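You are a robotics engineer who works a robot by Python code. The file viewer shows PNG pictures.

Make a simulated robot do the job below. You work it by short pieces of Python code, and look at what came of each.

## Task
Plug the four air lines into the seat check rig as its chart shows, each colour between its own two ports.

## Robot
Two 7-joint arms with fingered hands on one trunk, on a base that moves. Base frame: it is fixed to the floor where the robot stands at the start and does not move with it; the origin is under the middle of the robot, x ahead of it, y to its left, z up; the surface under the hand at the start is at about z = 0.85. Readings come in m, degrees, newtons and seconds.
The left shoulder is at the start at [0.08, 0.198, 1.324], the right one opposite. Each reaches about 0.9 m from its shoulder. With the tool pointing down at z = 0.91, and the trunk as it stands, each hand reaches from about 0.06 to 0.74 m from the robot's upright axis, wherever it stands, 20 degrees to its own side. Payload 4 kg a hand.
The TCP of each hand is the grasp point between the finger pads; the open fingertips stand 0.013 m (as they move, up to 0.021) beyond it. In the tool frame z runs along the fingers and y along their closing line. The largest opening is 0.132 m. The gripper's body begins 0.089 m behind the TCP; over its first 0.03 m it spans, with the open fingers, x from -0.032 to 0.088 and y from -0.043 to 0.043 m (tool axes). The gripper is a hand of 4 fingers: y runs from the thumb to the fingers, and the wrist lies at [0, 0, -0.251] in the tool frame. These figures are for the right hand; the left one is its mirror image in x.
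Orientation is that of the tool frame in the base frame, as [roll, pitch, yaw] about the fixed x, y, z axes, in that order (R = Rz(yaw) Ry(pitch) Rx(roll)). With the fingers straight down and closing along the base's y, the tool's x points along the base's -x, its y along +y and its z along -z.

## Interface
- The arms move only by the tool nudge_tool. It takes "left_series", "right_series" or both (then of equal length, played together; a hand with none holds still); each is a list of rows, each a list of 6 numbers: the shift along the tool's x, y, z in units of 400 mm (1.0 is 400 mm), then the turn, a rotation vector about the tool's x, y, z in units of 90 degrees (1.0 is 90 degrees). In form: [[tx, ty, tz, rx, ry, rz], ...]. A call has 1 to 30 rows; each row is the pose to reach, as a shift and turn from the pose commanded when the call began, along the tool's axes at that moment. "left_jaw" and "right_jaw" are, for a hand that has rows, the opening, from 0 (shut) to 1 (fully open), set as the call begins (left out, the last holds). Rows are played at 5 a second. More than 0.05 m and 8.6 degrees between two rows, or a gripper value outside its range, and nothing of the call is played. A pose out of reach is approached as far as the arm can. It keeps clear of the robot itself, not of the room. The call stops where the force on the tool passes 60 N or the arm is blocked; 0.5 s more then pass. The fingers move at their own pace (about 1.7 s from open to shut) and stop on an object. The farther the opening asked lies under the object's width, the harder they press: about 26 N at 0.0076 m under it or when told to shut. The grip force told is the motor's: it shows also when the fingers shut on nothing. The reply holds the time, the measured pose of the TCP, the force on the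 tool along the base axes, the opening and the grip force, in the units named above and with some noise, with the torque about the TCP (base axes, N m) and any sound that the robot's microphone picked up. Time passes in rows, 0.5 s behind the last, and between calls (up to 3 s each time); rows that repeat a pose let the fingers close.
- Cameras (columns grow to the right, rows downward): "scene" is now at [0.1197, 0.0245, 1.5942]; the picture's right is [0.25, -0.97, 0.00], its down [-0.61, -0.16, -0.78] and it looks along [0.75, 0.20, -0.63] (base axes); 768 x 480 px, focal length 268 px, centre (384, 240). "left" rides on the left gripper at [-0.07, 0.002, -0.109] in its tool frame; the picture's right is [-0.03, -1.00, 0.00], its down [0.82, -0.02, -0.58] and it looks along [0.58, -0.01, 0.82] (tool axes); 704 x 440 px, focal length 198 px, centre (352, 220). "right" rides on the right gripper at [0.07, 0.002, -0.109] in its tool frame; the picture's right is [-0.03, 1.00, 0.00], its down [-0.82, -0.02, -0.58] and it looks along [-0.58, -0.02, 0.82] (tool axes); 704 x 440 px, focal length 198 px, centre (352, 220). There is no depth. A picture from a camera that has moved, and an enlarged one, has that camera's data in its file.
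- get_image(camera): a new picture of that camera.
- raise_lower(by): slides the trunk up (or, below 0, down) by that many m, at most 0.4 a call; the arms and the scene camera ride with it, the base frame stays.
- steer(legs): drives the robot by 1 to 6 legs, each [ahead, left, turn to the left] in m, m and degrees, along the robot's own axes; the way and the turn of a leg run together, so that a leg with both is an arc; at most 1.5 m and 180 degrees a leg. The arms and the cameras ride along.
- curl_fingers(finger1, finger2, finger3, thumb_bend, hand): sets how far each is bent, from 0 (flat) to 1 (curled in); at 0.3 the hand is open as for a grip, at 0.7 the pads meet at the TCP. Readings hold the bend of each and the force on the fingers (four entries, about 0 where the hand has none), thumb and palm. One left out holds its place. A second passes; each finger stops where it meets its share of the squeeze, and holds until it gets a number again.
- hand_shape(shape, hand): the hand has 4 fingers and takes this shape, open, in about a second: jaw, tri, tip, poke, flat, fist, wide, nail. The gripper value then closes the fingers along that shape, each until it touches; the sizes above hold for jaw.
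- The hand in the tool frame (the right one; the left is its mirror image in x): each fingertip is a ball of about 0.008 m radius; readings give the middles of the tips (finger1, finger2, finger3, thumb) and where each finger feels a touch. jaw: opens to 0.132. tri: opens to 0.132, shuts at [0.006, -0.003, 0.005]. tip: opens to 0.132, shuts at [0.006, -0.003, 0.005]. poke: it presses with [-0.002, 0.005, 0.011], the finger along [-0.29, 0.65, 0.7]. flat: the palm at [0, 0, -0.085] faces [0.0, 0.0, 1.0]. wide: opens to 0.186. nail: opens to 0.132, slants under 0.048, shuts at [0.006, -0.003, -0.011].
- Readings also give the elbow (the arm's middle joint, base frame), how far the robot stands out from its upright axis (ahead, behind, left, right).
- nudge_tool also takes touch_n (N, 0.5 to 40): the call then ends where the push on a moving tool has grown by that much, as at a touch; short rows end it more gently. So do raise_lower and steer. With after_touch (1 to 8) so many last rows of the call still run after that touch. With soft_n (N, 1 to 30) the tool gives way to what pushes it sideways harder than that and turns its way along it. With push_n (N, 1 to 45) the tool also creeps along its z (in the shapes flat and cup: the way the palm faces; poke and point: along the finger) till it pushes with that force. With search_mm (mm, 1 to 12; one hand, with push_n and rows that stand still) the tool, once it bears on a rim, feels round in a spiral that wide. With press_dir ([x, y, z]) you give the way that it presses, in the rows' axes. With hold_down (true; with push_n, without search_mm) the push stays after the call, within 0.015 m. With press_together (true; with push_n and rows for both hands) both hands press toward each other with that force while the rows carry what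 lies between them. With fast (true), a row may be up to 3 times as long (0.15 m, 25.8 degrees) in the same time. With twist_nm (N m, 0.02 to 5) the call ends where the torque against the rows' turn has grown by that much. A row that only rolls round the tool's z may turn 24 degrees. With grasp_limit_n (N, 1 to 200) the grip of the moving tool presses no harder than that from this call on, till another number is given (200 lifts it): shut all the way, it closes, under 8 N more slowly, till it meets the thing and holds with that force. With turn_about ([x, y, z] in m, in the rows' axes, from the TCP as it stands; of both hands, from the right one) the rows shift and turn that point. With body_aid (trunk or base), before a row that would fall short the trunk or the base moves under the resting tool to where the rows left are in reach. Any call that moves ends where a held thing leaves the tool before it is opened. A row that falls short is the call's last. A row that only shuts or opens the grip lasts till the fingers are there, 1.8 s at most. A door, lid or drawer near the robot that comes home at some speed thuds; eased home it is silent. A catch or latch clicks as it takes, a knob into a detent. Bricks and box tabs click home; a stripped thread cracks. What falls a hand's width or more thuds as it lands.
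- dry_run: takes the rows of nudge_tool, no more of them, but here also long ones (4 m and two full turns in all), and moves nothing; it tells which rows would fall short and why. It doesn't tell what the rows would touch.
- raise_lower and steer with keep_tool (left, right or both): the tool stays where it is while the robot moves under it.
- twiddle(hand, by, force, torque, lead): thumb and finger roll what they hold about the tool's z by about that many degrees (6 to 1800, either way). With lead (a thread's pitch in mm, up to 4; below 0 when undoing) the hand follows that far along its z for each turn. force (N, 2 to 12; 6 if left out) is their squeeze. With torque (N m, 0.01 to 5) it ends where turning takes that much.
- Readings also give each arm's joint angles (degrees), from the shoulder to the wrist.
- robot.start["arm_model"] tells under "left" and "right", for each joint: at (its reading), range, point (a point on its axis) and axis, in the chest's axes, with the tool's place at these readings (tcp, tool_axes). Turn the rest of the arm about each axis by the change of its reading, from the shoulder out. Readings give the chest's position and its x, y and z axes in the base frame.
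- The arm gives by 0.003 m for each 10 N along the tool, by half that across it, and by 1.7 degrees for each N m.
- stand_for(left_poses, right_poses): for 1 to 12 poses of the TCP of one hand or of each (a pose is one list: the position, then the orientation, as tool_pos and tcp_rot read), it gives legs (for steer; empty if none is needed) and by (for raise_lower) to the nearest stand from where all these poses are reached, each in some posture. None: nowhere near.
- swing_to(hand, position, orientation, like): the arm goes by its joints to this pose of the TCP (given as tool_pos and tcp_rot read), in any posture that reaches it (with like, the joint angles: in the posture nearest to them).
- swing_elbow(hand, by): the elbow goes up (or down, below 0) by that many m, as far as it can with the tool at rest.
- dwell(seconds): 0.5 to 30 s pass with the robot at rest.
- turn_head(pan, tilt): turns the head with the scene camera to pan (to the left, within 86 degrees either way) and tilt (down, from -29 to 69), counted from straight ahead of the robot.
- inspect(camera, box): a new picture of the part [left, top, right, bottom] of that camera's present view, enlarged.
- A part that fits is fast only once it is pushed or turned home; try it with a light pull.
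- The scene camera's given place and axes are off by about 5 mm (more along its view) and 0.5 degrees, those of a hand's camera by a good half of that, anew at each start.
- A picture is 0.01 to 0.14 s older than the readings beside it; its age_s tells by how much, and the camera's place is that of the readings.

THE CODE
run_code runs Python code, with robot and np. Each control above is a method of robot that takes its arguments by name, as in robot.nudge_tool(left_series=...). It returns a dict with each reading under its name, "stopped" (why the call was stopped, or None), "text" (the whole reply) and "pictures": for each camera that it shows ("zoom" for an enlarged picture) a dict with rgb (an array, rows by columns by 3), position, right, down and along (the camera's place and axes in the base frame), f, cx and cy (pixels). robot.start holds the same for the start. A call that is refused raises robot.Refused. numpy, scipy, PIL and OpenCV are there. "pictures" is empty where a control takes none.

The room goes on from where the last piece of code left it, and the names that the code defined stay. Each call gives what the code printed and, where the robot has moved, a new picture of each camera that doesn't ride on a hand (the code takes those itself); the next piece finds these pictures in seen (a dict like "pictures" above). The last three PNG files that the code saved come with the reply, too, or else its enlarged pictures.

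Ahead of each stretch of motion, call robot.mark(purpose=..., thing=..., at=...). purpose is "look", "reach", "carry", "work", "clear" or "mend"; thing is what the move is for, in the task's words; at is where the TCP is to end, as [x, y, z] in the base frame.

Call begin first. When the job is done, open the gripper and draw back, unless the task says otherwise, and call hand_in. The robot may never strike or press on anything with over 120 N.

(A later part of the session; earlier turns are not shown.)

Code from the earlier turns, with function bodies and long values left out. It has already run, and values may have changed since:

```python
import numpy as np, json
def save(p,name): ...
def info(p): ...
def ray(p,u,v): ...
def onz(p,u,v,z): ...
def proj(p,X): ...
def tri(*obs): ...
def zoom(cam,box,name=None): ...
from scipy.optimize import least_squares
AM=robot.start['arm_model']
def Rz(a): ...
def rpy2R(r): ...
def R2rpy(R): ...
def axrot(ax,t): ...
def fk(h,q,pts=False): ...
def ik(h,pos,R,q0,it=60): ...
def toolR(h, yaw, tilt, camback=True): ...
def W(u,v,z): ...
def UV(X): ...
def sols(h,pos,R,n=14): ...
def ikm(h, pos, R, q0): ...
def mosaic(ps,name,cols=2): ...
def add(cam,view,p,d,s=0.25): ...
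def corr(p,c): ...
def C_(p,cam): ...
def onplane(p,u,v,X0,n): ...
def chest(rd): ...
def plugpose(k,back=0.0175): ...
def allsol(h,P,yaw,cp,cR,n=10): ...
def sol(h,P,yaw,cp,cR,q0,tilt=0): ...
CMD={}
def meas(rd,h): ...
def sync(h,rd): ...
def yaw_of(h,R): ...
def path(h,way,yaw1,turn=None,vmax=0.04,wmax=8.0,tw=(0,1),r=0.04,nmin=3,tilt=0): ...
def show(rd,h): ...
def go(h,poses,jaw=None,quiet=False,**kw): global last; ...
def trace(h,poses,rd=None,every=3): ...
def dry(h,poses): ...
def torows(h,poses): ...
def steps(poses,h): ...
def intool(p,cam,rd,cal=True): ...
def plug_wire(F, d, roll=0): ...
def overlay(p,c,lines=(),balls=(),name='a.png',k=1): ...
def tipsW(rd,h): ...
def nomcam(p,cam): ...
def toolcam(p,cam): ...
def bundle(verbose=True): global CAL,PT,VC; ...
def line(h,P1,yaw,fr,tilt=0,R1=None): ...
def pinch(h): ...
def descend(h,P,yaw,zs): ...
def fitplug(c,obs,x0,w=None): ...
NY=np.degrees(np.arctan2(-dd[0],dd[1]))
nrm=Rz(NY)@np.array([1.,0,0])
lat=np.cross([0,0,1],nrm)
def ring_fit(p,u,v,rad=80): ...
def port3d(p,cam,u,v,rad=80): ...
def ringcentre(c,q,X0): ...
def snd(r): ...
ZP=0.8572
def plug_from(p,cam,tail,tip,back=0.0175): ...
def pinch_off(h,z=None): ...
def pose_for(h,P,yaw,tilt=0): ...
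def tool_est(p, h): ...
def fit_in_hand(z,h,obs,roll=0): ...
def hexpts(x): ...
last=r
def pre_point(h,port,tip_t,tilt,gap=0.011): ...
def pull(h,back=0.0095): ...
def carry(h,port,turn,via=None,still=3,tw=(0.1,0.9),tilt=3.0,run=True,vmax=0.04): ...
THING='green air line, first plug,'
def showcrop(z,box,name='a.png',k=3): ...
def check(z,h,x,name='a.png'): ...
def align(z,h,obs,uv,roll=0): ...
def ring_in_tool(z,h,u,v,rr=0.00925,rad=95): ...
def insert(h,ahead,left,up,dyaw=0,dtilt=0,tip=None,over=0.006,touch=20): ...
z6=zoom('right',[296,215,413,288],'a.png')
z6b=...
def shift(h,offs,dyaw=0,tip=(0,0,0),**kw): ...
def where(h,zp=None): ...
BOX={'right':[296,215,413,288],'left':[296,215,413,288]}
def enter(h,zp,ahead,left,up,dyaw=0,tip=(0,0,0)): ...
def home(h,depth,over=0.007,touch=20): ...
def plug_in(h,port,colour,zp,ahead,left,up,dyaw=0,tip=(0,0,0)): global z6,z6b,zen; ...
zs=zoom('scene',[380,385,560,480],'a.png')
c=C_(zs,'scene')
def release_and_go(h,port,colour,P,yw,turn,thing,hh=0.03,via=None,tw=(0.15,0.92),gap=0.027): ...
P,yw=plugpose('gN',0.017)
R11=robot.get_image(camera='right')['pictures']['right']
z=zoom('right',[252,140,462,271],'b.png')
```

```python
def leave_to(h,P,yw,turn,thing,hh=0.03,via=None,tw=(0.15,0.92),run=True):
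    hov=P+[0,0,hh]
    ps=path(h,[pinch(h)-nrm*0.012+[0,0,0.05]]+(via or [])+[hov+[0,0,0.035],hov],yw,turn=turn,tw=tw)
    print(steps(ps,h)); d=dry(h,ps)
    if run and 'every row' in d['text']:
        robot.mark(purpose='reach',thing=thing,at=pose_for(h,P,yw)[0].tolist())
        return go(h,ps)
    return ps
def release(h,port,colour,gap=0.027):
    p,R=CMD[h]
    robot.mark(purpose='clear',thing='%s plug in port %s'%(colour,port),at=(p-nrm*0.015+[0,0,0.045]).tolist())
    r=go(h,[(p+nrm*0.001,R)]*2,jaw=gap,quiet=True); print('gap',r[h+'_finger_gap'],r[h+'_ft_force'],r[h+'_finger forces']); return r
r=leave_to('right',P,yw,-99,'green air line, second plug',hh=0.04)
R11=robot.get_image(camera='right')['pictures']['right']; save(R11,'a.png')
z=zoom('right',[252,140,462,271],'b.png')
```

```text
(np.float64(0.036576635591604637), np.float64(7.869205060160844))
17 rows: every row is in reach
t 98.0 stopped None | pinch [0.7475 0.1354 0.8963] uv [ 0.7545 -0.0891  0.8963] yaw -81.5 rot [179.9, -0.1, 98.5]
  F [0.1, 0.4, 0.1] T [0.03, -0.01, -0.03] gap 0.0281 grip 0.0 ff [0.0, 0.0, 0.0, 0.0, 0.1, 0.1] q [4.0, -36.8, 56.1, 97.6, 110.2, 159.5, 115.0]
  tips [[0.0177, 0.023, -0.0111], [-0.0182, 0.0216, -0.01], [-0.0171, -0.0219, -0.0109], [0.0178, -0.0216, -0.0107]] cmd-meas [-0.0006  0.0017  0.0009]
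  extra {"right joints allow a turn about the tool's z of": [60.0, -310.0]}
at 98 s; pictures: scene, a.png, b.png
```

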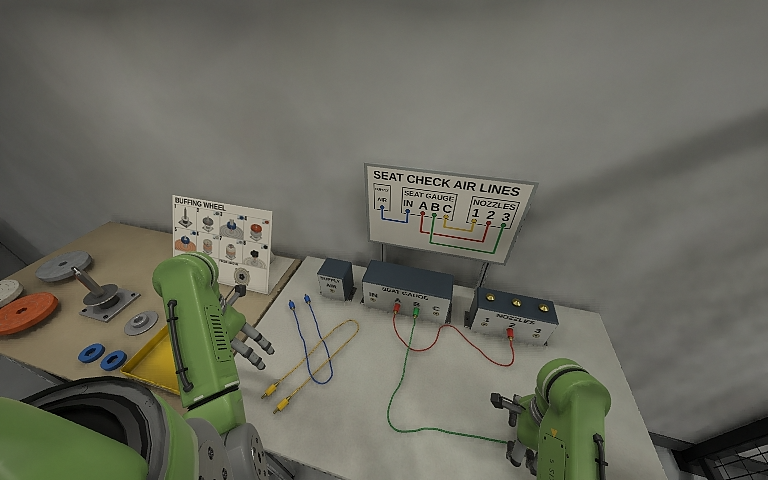

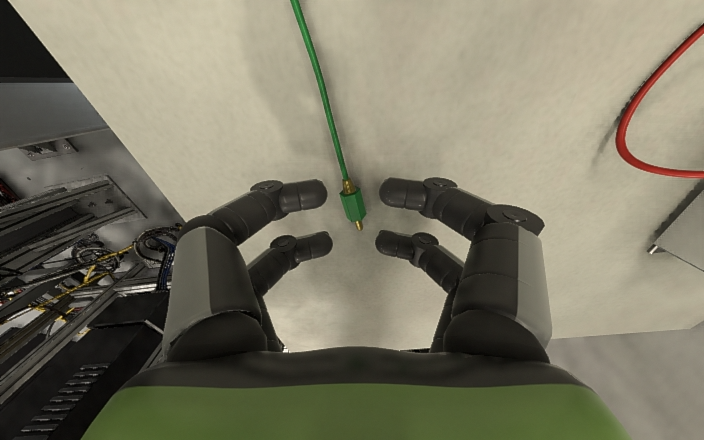

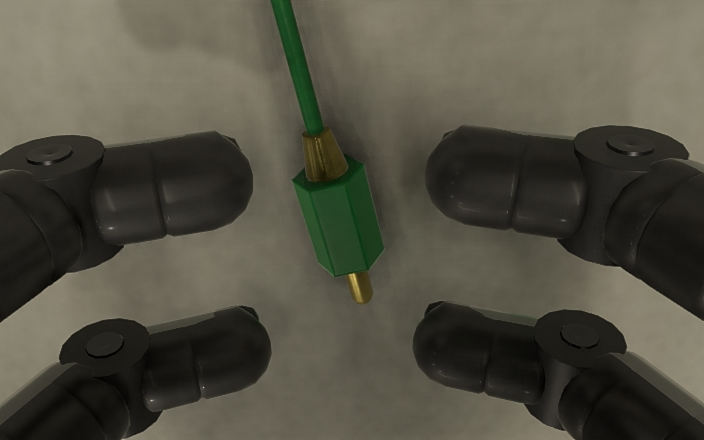

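```python
def locate(z,h,obs,tail,tip,back=0.0168):
    x=fit_in_hand(z,h,obs); te,Re=tool_est(z,h); te=(te+meas(last,h)[0])/2
    ct=toolcam(z,h); cw=dict(ct); cw['position']=te+Re@ct['position']
    for k in ('right','down','along'): cw[k]=Re@ct[k]
    # plug lying flat at the known height: fit x, y, yaw
    b=onz(cw,*tail,ZP); t=onz(cw,*tip,ZP); y0=np.arctan2(*(t-b)[[1,0]])
    def full(s): return np.r_[s[0],s[1],ZP,0,0,s[2]]
    s=least_squares(lambda s:np.concatenate([proj(cw,hexpts(full(s))[k])-uv for k,uv in obs.items()]),[*(b+(t-b)*0.72)[:2],y0],x_scale=[.001,.001,.05])
    d=np.array([np.cos(s.x[2]),np.sin(s.x[2]),0]); P=full(s.x)[:3]-d*(0.034-back)
    print('flat fit',P,'yaw %.1f'%np.degrees(s.x[2]),'ends yaw %.1f'%np.degrees(y0),'rms %.2f'%np.sqrt(np.mean(s.fun**2)),'free fit z %.4f'%(te+Re@x[:3])[2])
    return P,np.degrees((s.x[2]+y0)/2),CMD[h][0]-te
def lower(h,P,yaw,err,side=np.zeros(3)):
    z0=pinch(h)[2]; zs_=[zz for zz in [0.905,0.896,0.887,0.879,0.872,0.867,0.8635,0.861,0.8595,0.858,0.8568,0.8556,0.8544,0.8532] if zz<z0-0.003]
    ps=descend(h,P+side+np.r_[err[:2],0]*0.7,yaw,zs_); print(steps(ps,h)); d=dry(h,ps)
    if 'every row' in d['text']: return go(h,ps,touch_n=3)
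P2,yw2,err=locate(z,'right',{'rR':(292,181),'rTR':(306,191),'rTL':(344,184),'rL':(362,163),'fR':(318,263),'fTR':(332,276),'fTL':(367,270),'fL':(384,248)},(316,133),(363,297))
print(err)
r=lower('right',P2,yw2,err)
z=zoom('right',[282,195,422,283],'a.png')
```

```text
face [-0.024   0.0021  0.0295] dir [-0.9749  0.2224  0.0053] nose down 0.3 axis at pinch [-0.018   0.0007  0.0295] tip [-0.0376  0.0052  0.0296] rms 0.80
flat fit [0.7441 0.145  0.8572] yaw -68.8 ends yaw -68.8 rms 0.91 free fit z 0.8566
[-0.0003  0.0025  0.0006]
(np.float64(0.013435656211167138), np.float64(9.480898365249585))
12 rows: every row is in reach
Traceback (most recent call last):
  File "code65", line 18, in <module>
    r=lower('right',P2,yw2,err)
  File "code65", line 15, in lower
    if 'every row' in d['text']: return go(h,ps,touch_n=3)
                                        ~~^^^^^^^^^^^^^^^^
  File "code17", line 45, in go
    rd=robot.nudge_tool(**a,**kw); last=rd
Refused: row 1 steps farther than a row can; nothing moved
at 98 s; pictures: scene
```

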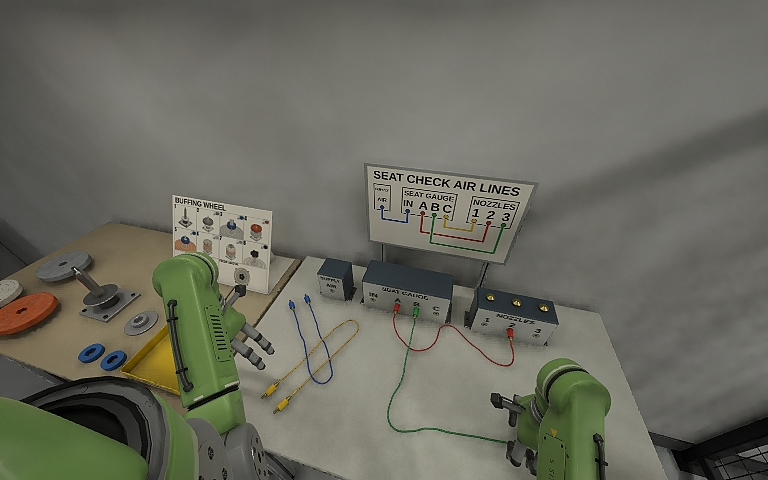

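```python
def lower(h,P,yaw,err,side=np.zeros(3)):
    z0=pinch(h)[2]; n=max(3,int(np.ceil((z0-0.876)/0.006)))
    zs_=list(np.linspace(z0,0.876,n+1)[1:]) if z0>0.880 else []
    zs_+=[0.870,0.8655,0.8625,0.8605,0.8592,0.858,0.8568,0.8556,0.8544,0.8532]
    ps=descend(h,P+side+np.r_[err[:2],0]*0.7,yaw,zs_); print(steps(ps,h)); d=dry(h,ps)
    if 'every row' in d['text']: return go(h,ps,touch_n=3)
r=lower('right',P2,yw2,err)
z=zoom('right',[282,195,422,283],'a.png')
```

```text
(np.float64(0.007410729755268371), np.float64(5.64227559702836))
14 rows: every row is in reach
t 101.2 stopped stopped in row 12 (right hand): the force on the tool changed by as much as was asked; the commanded pose now lies on the row's line, as far along as the tool got | pinch [0.7435 0.1467 0.8583] uv [ 0.754  -0.0771  0.8583] yaw -69.1 rot [179.7, -0.1, 110.9]
  F [0.8, -0.1, 1.4] T [0.01, 0.0, -0.01] gap 0.0281 grip 0.1 ff [0.0, 0.7, 0.0, 0.0, 0.6, 0.1] q [1.5, -32.6, 43.8, 101.8, 119.9, 148.1, 114.7]
  tips [[0.0177, 0.023, -0.0111], [-0.0177, 0.021, -0.0109], [-0.0171, -0.0219, -0.0109], [0.0178, -0.0216, -0.0107]] cmd-meas [0. 0. 0.]
  extra {'right_touch': [None, [-0.019, 0.0167, -0.003], None, [0.0173, -0.022, -0.003]], "right joints allow a turn about the tool's z of": [70.0, -300.0], 'stopped in row 12 (right hand)': "the force on the tool changed by as much as was asked; the commanded pose now lies on the row's line, as far along as the tool got"}
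at 101 s; pictures: scene, a.png
```

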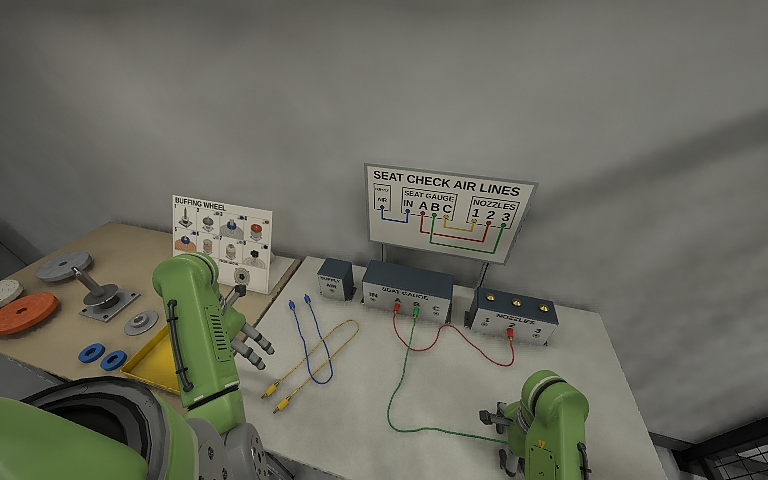

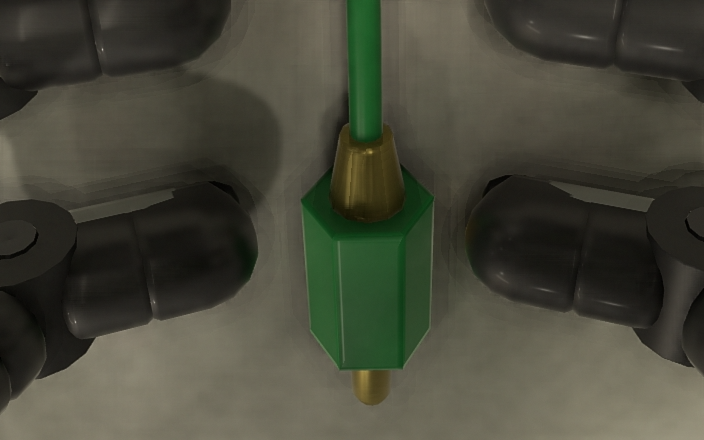

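```python
def carry(h,port,turn,via=None,still=3,tw=(0.1,0.88),tilt=3.0,run=True,vmax=0.04,gap=0.009,lift=0.034):
    p,R=CMD[h]; sg=-1 if h=='right' else 1
    pre=pre_point(h,port,[sg*0.0485,0,-0.006],tilt,gap)
    head=[(p,R)]*still+[(p+[0,0,0.003],R),(p+[0,0,0.010],R)]
    CMD[h]=head[-1]; P0=pinch(h); dirv=(via[0] if via else pre)-P0; dirv[2]=0; dirv/=np.linalg.norm(dirv)
    way=[P0+dirv*0.008+[0,0,lift]]+(via or [])+[pre-nrm*0.05,pre]
    ps=path(h,way,NY,turn=turn,tw=tw,tilt=tilt,vmax=vmax); CMD[h]=(p,R); ps=head+ps
    print(len(ps),steps(ps,h))
    dps=ps[still:]+[(ps[-1][0]+nrm*0.031,ps[-1][1])]
    d=dry(h,dps[-30:])
    if run and 'every row' in d['text'] and len(ps)<=30:
        robot.mark(purpose='carry',thing=THING+' to port '+port,at=ps[-1][0].tolist())
        return go(h,ps)
    return ps
def grip(h):
    p,R=CMD[h]; return go(h,[(p,R)]*4,jaw=0.0)
THING='green air line, second plug,'
r=grip('right')
r=carry('right','3',86)
print(last['chest position'],last['trunk travel left (down, up)'])
R12=robot.get_image(camera='right')['pictures']['right']; save(R12,'a.png')
z=zoom('right',BOX['right'],'b.png')
```

```text
t 102.5 stopped None | pinch [0.7432 0.146  0.8588] uv [ 0.7534 -0.0776  0.8588] yaw -69.1 rot [179.7, -0.1, 110.9]
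  F [0.5, -0.1, 1.9] T [0.06, -0.01, -0.02] gap 0.0085 grip 0.0 ff [1.1, 0.3, 0.4, 0.0, 0.7, 0.0] q [1.4, -32.6, 43.8, 101.8, 119.8, 148.2, 114.7]
  tips [[0.0187, 0.0066, -0.0114], [-0.0177, 0.0144, -0.0111], [-0.0181, -0.0167, -0.0114], [0.0177, -0.0098, -0.0114]] cmd-meas [-0.0001  0.     -0.0002]
  extra {'left_mean force': [0.31, -0.18, -0.02], 'right_mean force': [-0.12, -0.01, 1.33], 'right_touch': [[0.0177, 0.007, -0.0028], [-0.0181, 0.0085, -0.0079], [-0.0185, -0.0112, -0.0089], [0.0176, -0.0086, -0.0029]], "right joints allow a turn about the tool's z of": [70.0, -300.0]}
20 (np.float64(0.023532851757245902), np.float64(7.465057457715888))
18 rows: every row is in reach
t 107.7 stopped None | pinch [0.9798 0.1523 0.9022] uv [ 0.9815 -0.1408  0.9022] yaw 17.1 rot [-179.9, 2.6, -162.9]
  F [0.1, -1.3, 0.6] T [0.02, 0.02, -0.02] gap 0.0014 grip 26.0 ff [0.0, 23.8, 24.1, 0.1, 0.0, 0.1] q [10.6, 5.7, 51.8, 50.0, 131.9, 132.4, 31.2]
  tips [[0.0175, 0.0052, -0.0105], [-0.0183, 0.0104, -0.0121], [-0.018, -0.0135, -0.0108], [0.0186, -0.0084, -0.01]] cmd-meas [ 0.0007 -0.0017  0.0013]
  extra {'right_touch': [None, [-0.0204, 0.0064, -0.0067], [-0.0187, -0.0088, -0.0068], None], "right joints allow a turn about the tool's z of": [150.0, -210.0]}
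[0.341, 0.2525, 1.3116] [-0.721, 0.119]
at 110 s; pictures: scene, a.png, b.png
```

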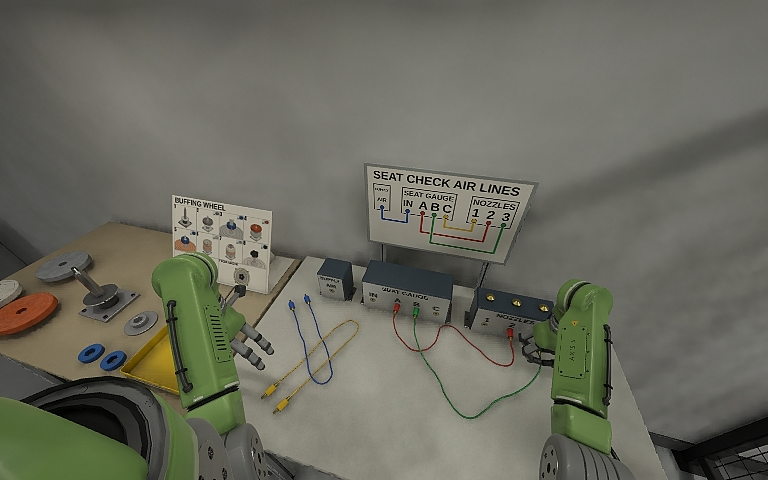

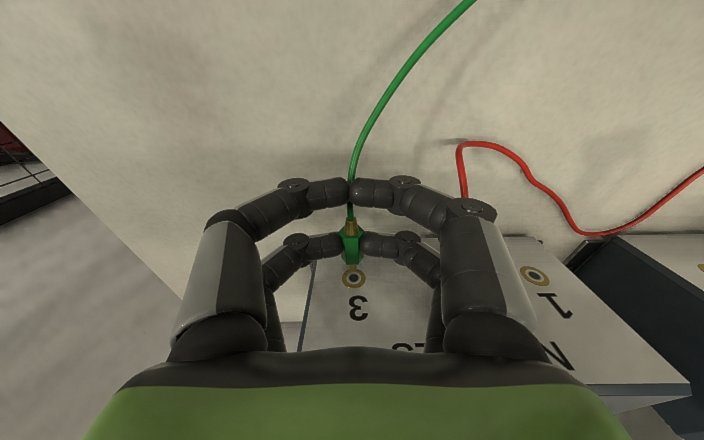

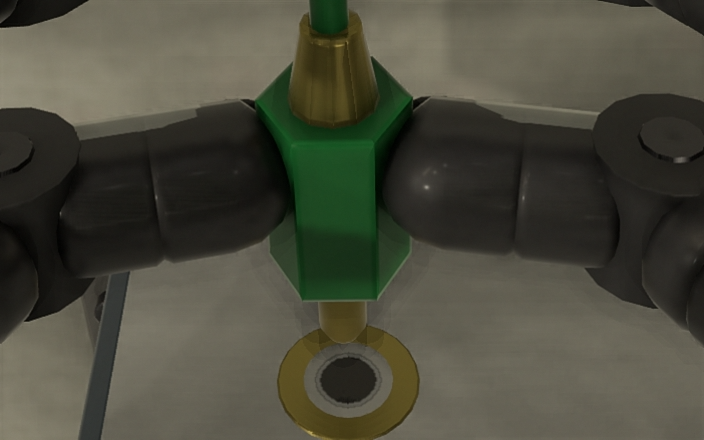

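```python
xin,Xs,Xz,uv=align(z,'right',{'rR':(255,101),'rTR':(292,143),'rTL':(374,142),'rL':(413,98),'fR':(270,252),'fTR':(303,300),'fTL':(378,299),'fL':(411,249)},(348,379.5))
print(PT['3'],tool_est(z,'right')[0],last['right_tool_pos'],CMD['right'][0])
```

```text
face [-0.0348 -0.0016 -0.0066] dir [-0.9995  0.0082  0.0306] nose down 1.8 axis at pinch [-0.018  -0.0017 -0.0071] tip [-0.0488 -0.0015 -0.0062] rms 0.92
ring px [347.7854 379.5741] by size [-0.0583 -0.0012 -0.0067] by height [-0.0596 -0.0012 -0.0057] radius by height 0.00934 world [1.0207 0.1651 0.8997]
plug axis vs port: left 0.8 up 1.0 deg
port - tip: ahead 0.0095 left 0.0004 up 0.0010
port - tip: ahead 0.0108 left 0.0004 up 0.0000
[1.0179 0.1633 0.8997] [0.9637 0.1489 0.8911] [0.9625, 0.1486, 0.8899] [0.9632 0.1469 0.8912]
at 110 s; pictures: a.png
```

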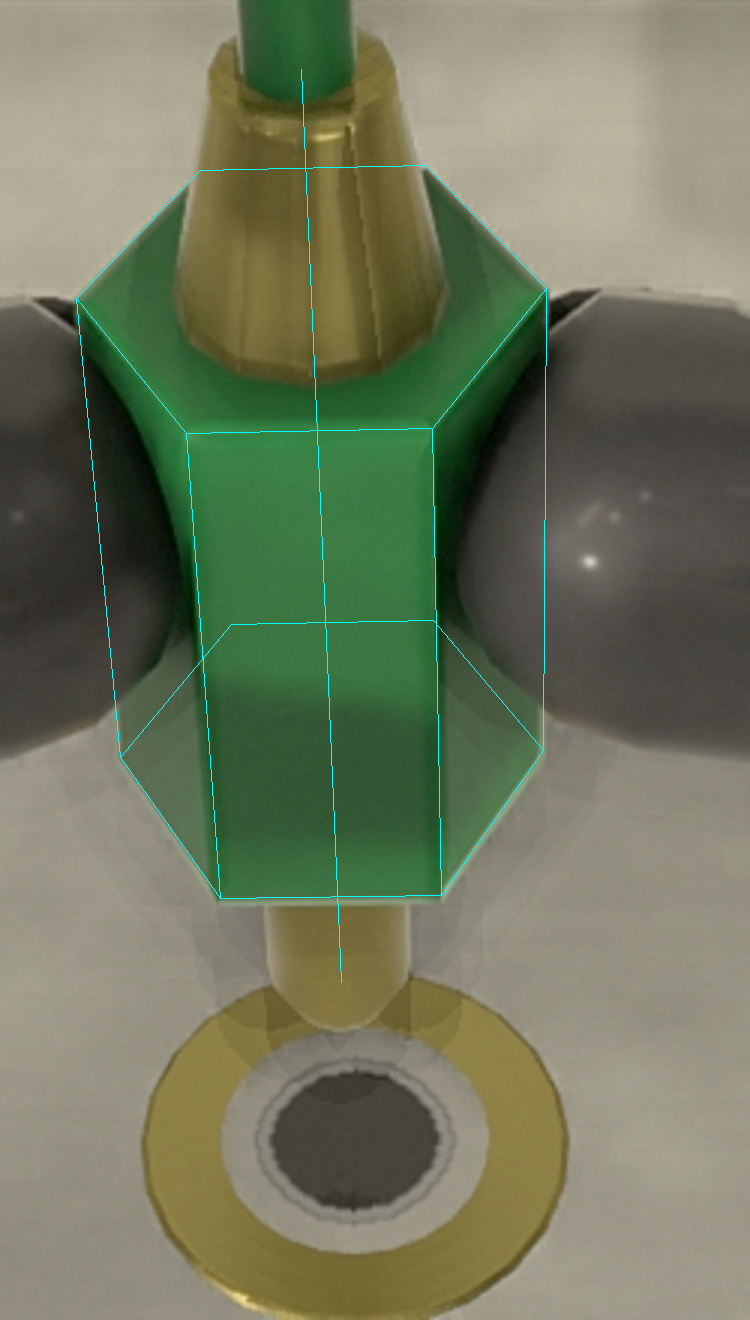

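```python
ok=plug_in('right','3','green',z,0.0098,0.0004,0.0008)
```

```text
t 112.4 stopped stopped in row 8 (right hand): the force on the tool changed by as much as was asked; the commanded pose now lies on the row's line, as far along as the tool got | pinch [0.9937 0.1565 0.903 ] uv [ 0.9961 -0.1409  0.903 ] yaw 17.1 rot [-180.0, 2.8, -162.9]
  F [1.8, 0.4, -0.5] T [-0.01, 0.02, -0.03] gap 0.0014 grip 25.6 ff [0.0, 25.1, 25.9, 0.0, 0.1, 0.0] q [10.3, 9.4, 49.2, 48.2, 132.9, 130.9, 32.6]
  tips [[0.0175, 0.0052, -0.0105], [-0.0183, 0.0104, -0.0121], [-0.018, -0.0135, -0.0108], [0.0186, -0.0084, -0.01]] cmd-meas [0. 0. 0.]
  extra {'right_touch': [None, [-0.0189, 0.0059, -0.0067], [-0.019, -0.0087, -0.0069], None], "right joints allow a turn about the tool's z of": [150.0, -210.0], 'stopped in row 8 (right hand)': "the force on the tool changed by as much as was asked; the commanded pose now lies on the row's line, as far along as the tool got"}
depth 0.0044  moved left -0.0000 up 0.0003 F along 1.8
t 114.8 stopped stopped in row 9 (right hand): the force on the tool changed by as much as was asked; the commanded pose now lies on the row's line, as far along as the tool got | pinch [1.0019 0.1591 0.9034] uv [ 1.0047 -0.1408  0.9034] yaw 16.9 rot [180.0, 2.9, -163.1]
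  F [-5.0, -3.0, 2.1] T [0.03, -0.04, -0.09] gap 0.0014 grip 26.6 ff [0.0, 25.6, 27.4, 0.0, 0.1, 0.1] q [10.1, 12.5, 46.8, 46.8, 133.9, 129.5, 33.9]
  tips [[0.0175, 0.0052, -0.0105], [-0.0183, 0.0104, -0.0121], [-0.018, -0.0135, -0.0108], [0.0186, -0.0084, -0.01]] cmd-meas [0. 0. 0.]
  extra {'right_touch': [None, [-0.0191, 0.0059, -0.0067], [-0.02, -0.0085, -0.0069], None], "right joints allow a turn about the tool's z of": [140.0, -220.0], 'heard': 'snap', 'stopped in row 9 (right hand)': "the force on the tool changed by as much as was asked; the commanded pose now lies on the row's line, as far along as the tool got"}
advance 0.0086 of 0.0096 F along -5.7 ['heard: snap']
t 116.1 stopped None | pinch [1.0016 0.1593 0.9024] uv [ 1.0044 -0.1405  0.9024] yaw 17.1 rot [-180.0, 2.6, -162.9]
  F [9.3, 3.7, 0.2] T [-0.02, 0.09, 0.01] gap 0.0013 grip 25.5 ff [0.1, 24.9, 25.4, 0.0, 0.0, 0.0] q [10.2, 11.4, 47.9, 47.2, 133.2, 130.4, 33.0]
  tips [[0.0175, 0.0052, -0.0105], [-0.0179, 0.0113, -0.0112], [-0.018, -0.0135, -0.0108], [0.0186, -0.0084, -0.01]] cmd-meas [-0.0054 -0.0013  0.0004]
  extra {'left_mean force': [-0.29, 0.33, 0.29], 'right_mean force': [9.56, 3.33, -0.96], 'right_touch': [None, [-0.0202, 0.0054, -0.0065], [-0.0195, -0.0092, -0.0064], None], "right joints allow a turn about the tool's z of": [150.0, -210.0]}
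moved -0.0002 F along 10.1 []
at 116 s; pictures: scene, a.png, b.png, c.png
```

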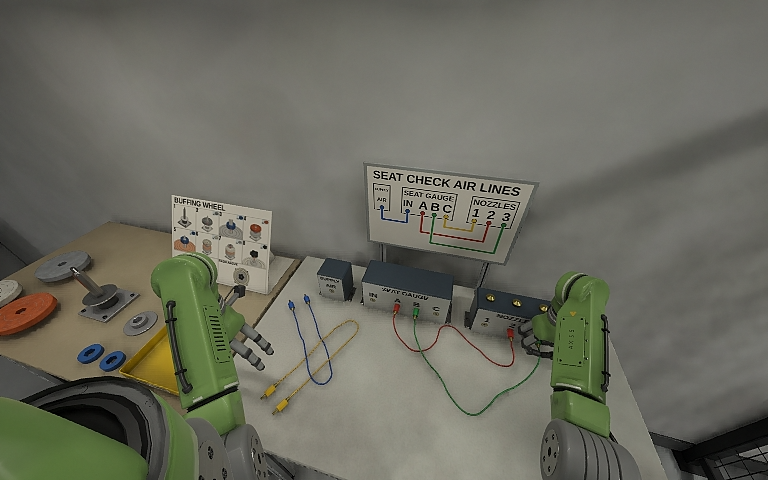

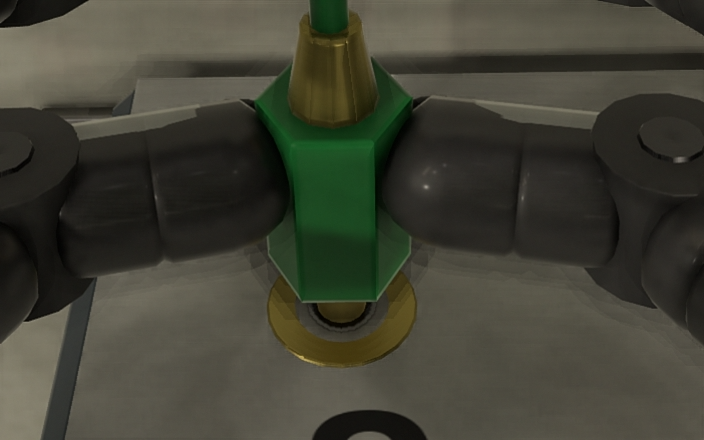

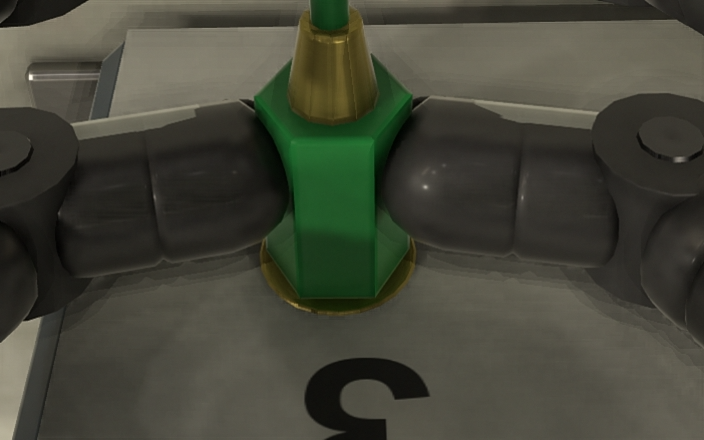

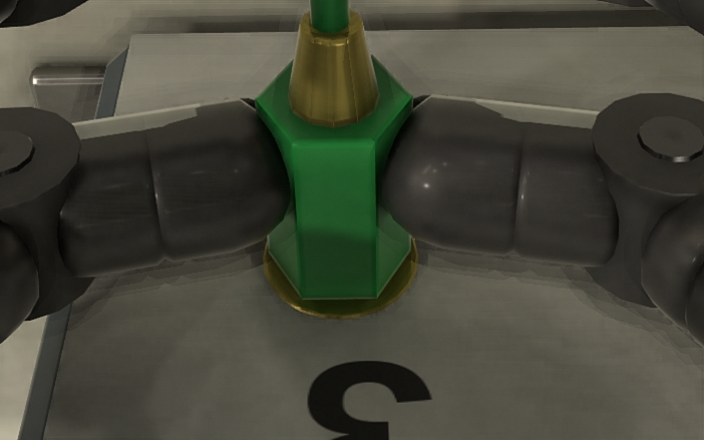

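```python
p,R=CMD['right']
robot.mark(purpose='work',thing='press the green plug flush in port 3',at=(meas(last,'right')[0]+nrm*0.001).tolist())
r=go('right',[(p+nrm*f,R) for f in (0.003,0.006,0.0085,0.0105,0.008,0.0055,0.0045)])
print(np.array(r['right_ft_force'])@nrm,snd(r))
zz=zoom('right',BOX['right'],'a.png')
s5=zoom('scene',[240,280,432,425],'b.png')
```

```text
t 117.7 stopped None | pinch [1.0024 0.1585 0.9026] uv [ 1.0049 -0.1415  0.9026] yaw 17.0 rot [180.0, 2.7, -163.0]
  F [-4.6, -2.0, 0.6] T [0.01, -0.03, -0.07] gap 0.0013 grip 25.7 ff [0.0, 25.2, 26.4, 0.0, 0.0, 0.0] q [10.1, 12.3, 46.9, 46.9, 133.6, 129.8, 33.6]
  tips [[0.0175, 0.0052, -0.0105], [-0.0179, 0.0113, -0.0112], [-0.018, -0.0135, -0.0108], [0.0186, -0.0084, -0.01]] cmd-meas [-0.0019  0.0006  0.0002]
  extra {'right_touch': [None, [-0.0188, 0.0056, -0.0069], [-0.0191, -0.0084, -0.0066], None], "right joints allow a turn about the tool's z of": [150.0, -220.0]}
-4.980505499095667 []
at 118 s; pictures: scene, a.png, b.png
```

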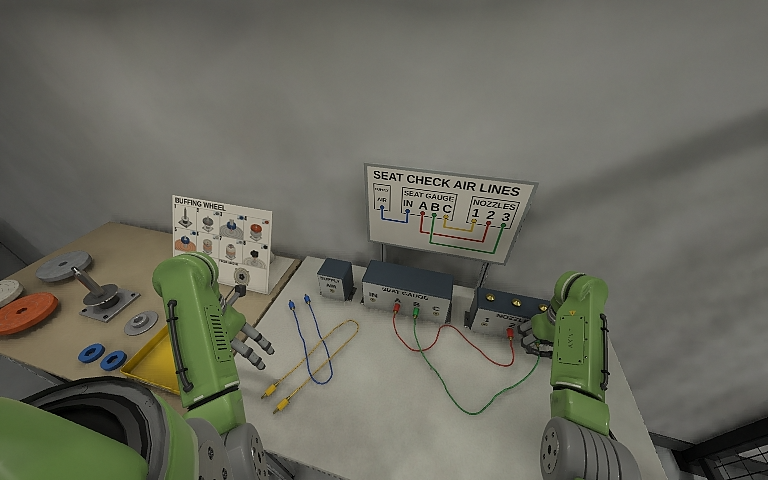

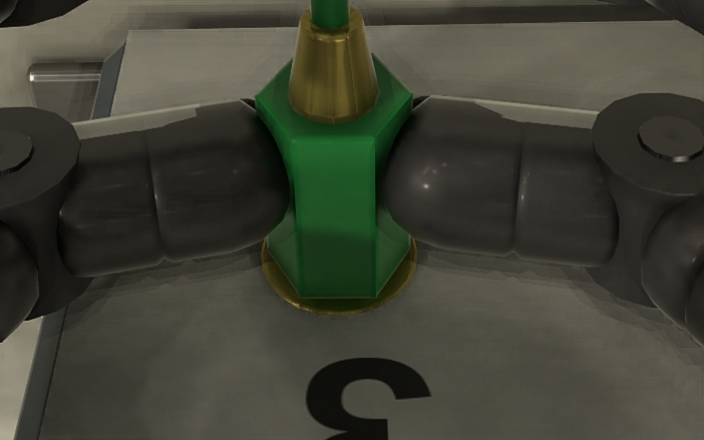

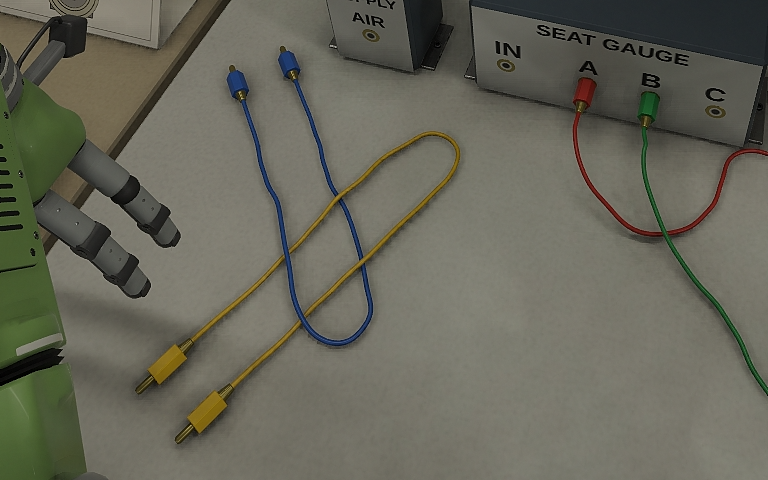

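```python
def go2(pl,pr,jl=None,jr=None):
    global last
    n=max(len(pl),len(pr)); pl=list(pl)+[pl[-1]]*(n-len(pl)); pr=list(pr)+[pr[-1]]*(n-len(pr))
    a=dict(left_series=torows('left',pl),right_series=torows('right',pr))
    if jl is not None: a['left_jaw']=min(1,jl/0.132)
    if jr is not None: a['right_jaw']=min(1,jr/0.132)
    rd=robot.nudge_tool(**a); last=rd
    for h,ps in (('left',pl),('right',pr)):
        if rd['stopped']: sync(h,rd)
        else: CMD[h]=ps[-1]
        show(rd,h)
    return rd
s5y=zoom('scene',[235,360,363,440],'b.png')
r=release('right','3','green')
r=robot.hand_shape(shape='nail',hand='left'); last=r; sync('left',r)
P,yw=plugpose('y2',0.0168); Pn,_=plugpose('y1',0.0168)
dvec=Rz(yw)@np.array([1.,0,0]); away=(P-Pn)-dvec*((P-Pn)@dvec); print('spacing',np.linalg.norm(away),yw,yaw_of('left',CMD['left'][1])); away/=np.linalg.norm(away)
pr=path('right',[pinch('right')-nrm*0.012+[0,0,0.05],W(0.86,-0.25,0.99)],NY,vmax=0.025)
hov=P+away*0.004+[0,0,0.04]
pl=path('left',[hov+[0,0,0.04],hov],yw,vmax=0.02,tw=(0,0.85))
print(len(pl),len(pr)); d1=dry('left',pl); d2=dry('right',pr)
if 'every row' in d1['text'] and 'every row' in d2['text']:
    robot.mark(purpose='reach',thing='yellow air line, first plug',at=pose_for('left',P,yw)[0].tolist())
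    r=go2(pl,pr,jl=0.028)
    L2=robot.get_image(camera='left')['pictures']['left']; save(L2,'a.png')
    z=zoom('left',[252,150,462,281],'c.png')
```

```text
gap 0.0245 [-0.1, 0.4, -0.2] [0.0, 0.1, 0.1, 0.0, 0.1, 0.1]
spacing 0.05188170296977229 172.88103261559561 -162.7
11 11
11 rows: left hand would fall short: row 3, 4, 5, 6, 7, 8, 9, 10, 11 (row 3: the arm would meet the robot's body; short by 0.015 m and 2.0 degrees; another posture of the arm reaches the last pose; with body_aid the robot looks for a place from which the rows are in reach)
11 rows: every row is in reach
at 119 s; pictures: scene, b.png
```

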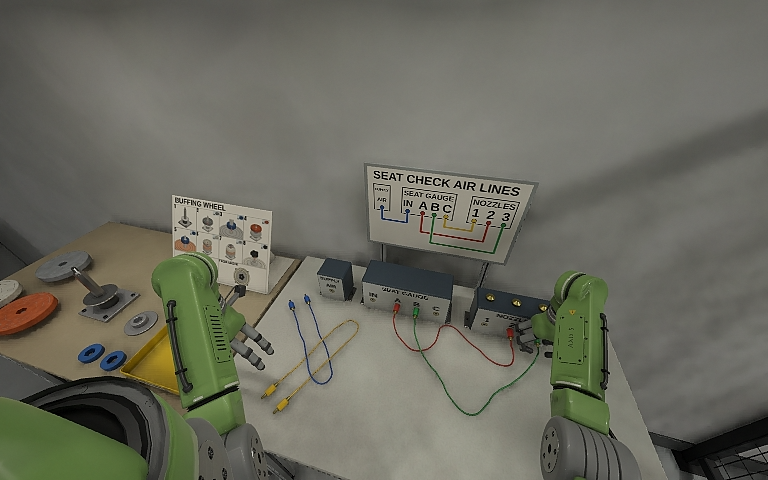

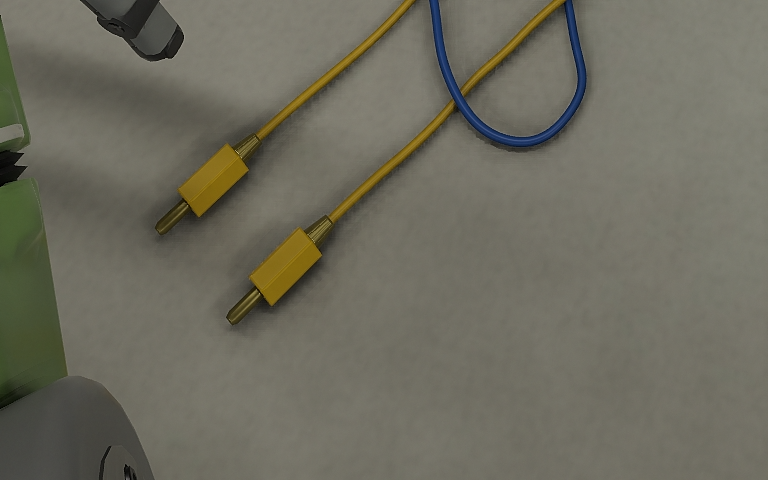

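```python
print(last['left_joint angles'],last['left_elbow'])
trace('left',pl,every=1)
def manifold(h,pos,R,q0,rd=None,shift=np.zeros(3)):
    cp,cR=chest(rd or last); cp=cp+shift; p=cR.T@(pos-cp); Rr=cR.T@R; lo,hi=np.array(AM[h]['range']).T
    q,ok=ik(h,p,Rr,q0); out=[]
    for sgn in (1,-1):
        qq=q.copy(); prev=None
        for k in range(25):
            pp,Rt,Pj,A=fk(h,qq,True); J=np.vstack([np.cross(A,pp-Pj).T,0.25*A.T]); n=np.linalg.svd(J)[2][-1]
            if prev is None: n*=sgn*np.sign(n[2])
            elif n@prev<0: n=-n
            prev=n; q2,ok=ik(h,p,Rr,qq+10*n)
            if not ok or np.linalg.norm(q2-qq)<4: break
            qq=q2; out.append(qq)
    return sorted(out+[q],key=lambda a:a[2])
for nm,X in (('hover',hov),('pick',P)):
    print(nm); pz,Rz_=pose_for('left',X,yw)
    for q in manifold('left',pz,Rz_,[26,-34,48,99,119,149,158]):
        pts=fk('left',q,True)[2]; print(np.round(q).astype(int),'J3',np.round(pts[2],3),'J4',np.round(pts[3],3))
print('now',np.round(fk('left',last['left_joint angles'],True)[2][2:4],3))
P0=pinch('left')
for way in ([[P0[0],P0[1],0.91],hov],[[P0[0]+0.05,P0[1]-0.02,0.92],hov]):
    d=dry('left',path('left',way,yw,vmax=0.02))
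```

```text
[42.9, -34.5, 96.3, 56.4, 104.8, 165.0, 151.8] [0.3915, 0.5224, 1.1254]
1 False [ 42 -35  94  59 107 163 154]
2 False [ 41 -38  94  62 107 163 153]
3 True [ 39 -42  94  66 107 163 152]
4 True [ 37 -45  92  70 108 162 152]
5 True [ 35 -48  90  75 109 160 151]
6 True [ 32 -50  87  79 111 159 151]
7 True [ 30 -52  84  83 112 157 152]
8 True [ 28 -52  80  87 114 155 153]
9 True [ 26 -50  74  90 117 152 156]
10 True [ 26 -48  70  92 119 149 158]
11 True [ 26 -47  68  92 120 148 159]
hover
[ 26 -38  54 101 107 163 146] J3 [-0.016  0.15  -0.132] J4 [ 0.058  0.187 -0.283]
[ 26 -41  59  99 112 158 151] J3 [-0.022  0.147 -0.127] J4 [ 0.055  0.185 -0.275]
[ 26 -44  63  95 116 153 155] J3 [-0.028  0.144 -0.121] J4 [ 0.053  0.184 -0.267]
[ 26 -47  68  92 120 148 159] J3 [-0.034  0.141 -0.114] J4 [ 0.05   0.183 -0.257]
[ 26 -51  73  88 123 144 162] J3 [-0.04   0.138 -0.106] J4 [ 0.047  0.181 -0.247]
[ 26 -55  79  84 127 139 166] J3 [-0.046  0.135 -0.097] J4 [ 0.045  0.18  -0.235]
[ 26 -59  84  80 130 135 169] J3 [-0.052  0.132 -0.087] J4 [ 0.043  0.179 -0.223]
[ 26 -61  88  77 132 132 171] J3 [-0.055  0.131 -0.08 ] J4 [ 0.042  0.179 -0.213]
pick
[ 27 -21  23 116 107 163 145] J3 [ 0.024  0.169 -0.156] J4 [ 0.061  0.188 -0.323]
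[ 27 -24  28 113 110 159 149] J3 [ 0.016  0.165 -0.153] J4 [ 0.059  0.187 -0.317]
[ 27 -28  34 109 114 155 153] J3 [ 0.007  0.161 -0.148] J4 [ 0.057  0.186 -0.311]
[ 27 -31  40 105 117 151 156] J3 [-0.001  0.157 -0.143] J4 [ 0.055  0.185 -0.303]
[ 27 -35  46 101 121 147 159] J3 [-0.009  0.153 -0.138] J4 [ 0.052  0.184 -0.295]
[ 27 -39  52  97 124 143 162] J3 [-0.016  0.149 -0.131] J4 [ 0.05   0.183 -0.286]
[ 27 -42  58  93 127 139 165] J3 [-0.024  0.145 -0.124] J4 [ 0.048  0.181 -0.276]
[ 27 -46  64  88 129 135 168] J3 [-0.031  0.141 -0.116] J4 [ 0.046  0.181 -0.265]
[ 27 -50  70  84 132 132 171] J3 [-0.038  0.138 -0.108] J4 [ 0.045  0.18  -0.253]
now [[ 0.007  0.131 -0.138]
 [ 0.128  0.244 -0.185]]
13 rows: every row is in reach
12 rows: left hand would fall short: row 10 (row 10: the arm would meet the robot's body; short by 0.018 m and 2.0 degrees; another posture of the arm reaches the last pose; with body_aid the robot looks for a place from which the rows are in reach)
at 119 s; pictures: scene
```

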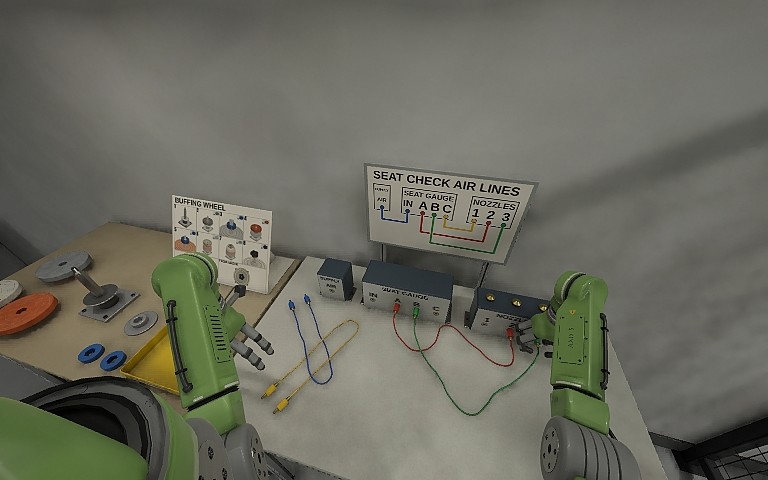

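```python
c=C_(s5,'scene')
for nm,(u,v) in {'blue bight':(338,346),'blue right':(372,305),'x1':(303,324),'x2':(287,257),'x3':(363,262),'x4':(339,197),'yellow bight':(440,132)}.items(): print(nm,UV(onz(c,u,v,0.853)))
def seq(h,items):
    return [pose_for(h,X,y,t) for X,y,t in items]
P0=pinch('left')
pl=path('left',[[P0[0]-0.005,P0[1]-0.02,0.908],hov],yw,vmax=0.02,r=0.04)
print(len(pl)); d=dry('left',pl)
preC=pre_point('left','C',[0.0485,0,-0.006],3,0.009); pre1=pre_point('left','1',[0.0485,0,-0.006],3,0.009)
for via in (W(0.705,0.37,0.895),W(0.72,0.36,0.895)):
    rest=seq('left',[(P+away*0.004,yw,0),(P+[0,0,0.035],yw,0),((P+via)/2+[0,0,0.02],yw-20,0),(via,yw-45,1),((via+preC)/2,yw-100,2),(preC-nrm*0.05,NY,3),(preC,NY,3),(preC+nrm*0.03,NY,3)])
    d=dry('left',pl[::2]+[pl[-1]]+rest)
```

```text
blue bight [0.762  0.3989 0.853 ]
blue right [0.7984 0.3858 0.853 ]
x1 [0.7702 0.4331 0.853 ]
x2 [0.8169 0.4716 0.853 ]
x3 [0.8296 0.4076 0.853 ]
x4 [0.8792 0.4528 0.853 ]
yellow bight [0.9662 0.3885 0.853 ]
12
12 rows: every row is in reach
15 rows: left hand would fall short: row 10, 11, 12, 13 (row 10: the arm would meet the robot's body; short by 0.019 m and 7.0 degrees; another posture of the arm reaches the last pose; with body_aid the robot looks for a place from which the rows are in reach)
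15 rows: left hand would fall short: row 11, 12 (row 11: the arm would meet the robot's body; short by 0.052 m and 23.0 degrees; another posture of the arm reaches the last pose; with body_aid the robot looks for a place from which the rows are in reach)
at 119 s; pictures: scene
```

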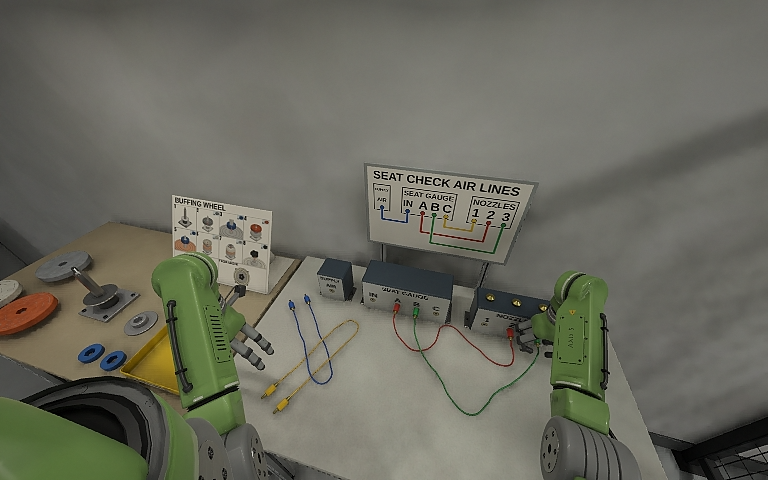

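```python
def virt(h,head,start,way,yaw1,turn,tw,tilt=3):
    keep=CMD[h]; CMD[h]=start; ps=path(h,way,yaw1,turn=turn,tw=tw,tilt=tilt); CMD[h]=keep
    allp=head+ps; print('head',len(head),end=' '); d=dry(h,allp[:30]); return ps
head=pl[1::3]+[pl[-1]]+seq('left',[(P+away*0.004,yw,0)])
st=pose_for('left',P+[0,0,0.01],yw)
for via,lift in [(W(0.72,0.385,0.89),0.025),(W(0.735,0.385,0.89),0.025),(W(0.75,0.385,0.89),0.025),(W(0.77,0.385,0.90),0.03)]:
    for tw in ((0.1,0.88),(0.35,0.9)):
        print(UV(via),tw,end=' '); ps=virt('left',head,st,[P+[0,0,lift],via,preC-nrm*0.05,preC],NY,-156,tw)
```

```text
[0.72  0.385 0.89 ] (0.1, 0.88) head 6 30 rows: every row is in reach
[0.72  0.385 0.89 ] (0.35, 0.9) head 6 30 rows: left hand would fall short: row 11 (row 11: joint 6, 7 at its end (1 is at the shoulder); short by 0.008 m and 0.0 degrees; another posture of the arm reaches the last pose; with body_aid the robot looks for a place from which the rows are in reach)
[0.735 0.385 0.89 ] (0.1, 0.88) head 6 30 rows: every row is in reach
[0.735 0.385 0.89 ] (0.35, 0.9) head 6 30 rows: every row is in reach
[0.75  0.385 0.89 ] (0.1, 0.88) head 6 30 rows: every row is in reach
[0.75  0.385 0.89 ] (0.35, 0.9) head 6 30 rows: every row is in reach
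[0.77  0.385 0.9  ] (0.1, 0.88) head 6 30 rows: every row is in reach
[0.77  0.385 0.9  ] (0.35, 0.9) head 6 30 rows: every row is in reach
at 119 s; pictures: scene
```

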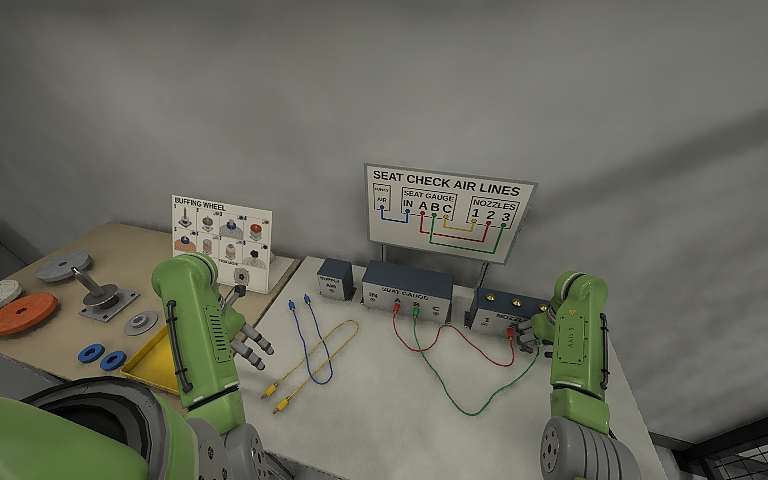

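```python
robot.mark(purpose='reach',thing='yellow air line, first plug',at=pose_for('left',P,yw)[0].tolist())
r=go2(pl,pr,jl=0.028)
L2=robot.get_image(camera='left')['pictures']['left']; save(L2,'a.png')
z=zoom('left',[282,165,422,253],'b.png')
zs=zoom('scene',[455,285,583,365],'c.png')
```

```text
t 122.8 stopped None | pinch [0.5289 0.6486 0.8963] uv [0.6954 0.4656 0.8963] yaw 172.8 rot [179.8, 0.0, 172.8]
  F [-0.2, -0.2, 0.1] T [0.01, 0.04, 0.01] gap 0.0269 grip 0.1 ff [0.1, 0.1, 0.0, 0.0, 0.0, 0.1] q [26.4, -43.5, 61.8, 97.1, 114.4, 154.3, 153.4]
  tips [[-0.0187, 0.0208, -0.0114], [0.0184, 0.0202, -0.0108], [0.0182, -0.022, -0.0117], [-0.0177, -0.0223, -0.0109]] cmd-meas [-0.0001 -0.0008  0.0017]
  extra {"left joints allow a turn about the tool's z of": [0.0, -20.0], "right joints allow a turn about the tool's z of": [180.0, -170.0]}
t 122.8 stopped None | pinch [0.8967 0.0133 0.9894] uv [ 0.8615 -0.2495  0.9894] yaw 17.1 rot [179.9, 0.1, -162.9]
  F [0.4, 0.4, 0.1] T [-0.04, 0.0, 0.0] gap 0.0284 grip 0.1 ff [0.0, 0.0, 0.0, 0.0, 0.1, 0.0] q [28.8, -17.5, 90.5, 41.9, 115.3, 153.5, -3.1]
  tips [[0.018, 0.022, -0.01], [-0.0177, 0.0221, -0.0107], [-0.0184, -0.0208, -0.0113], [0.0171, -0.0223, -0.0113]] cmd-meas [-0.0014 -0.0002  0.001 ]
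  extra {"left joints allow a turn about the tool's z of": [0.0, -20.0], "right joints allow a turn about the tool's z of": [180.0, -170.0]}
at 123 s; pictures: scene, a.png, b.png, c.png
```

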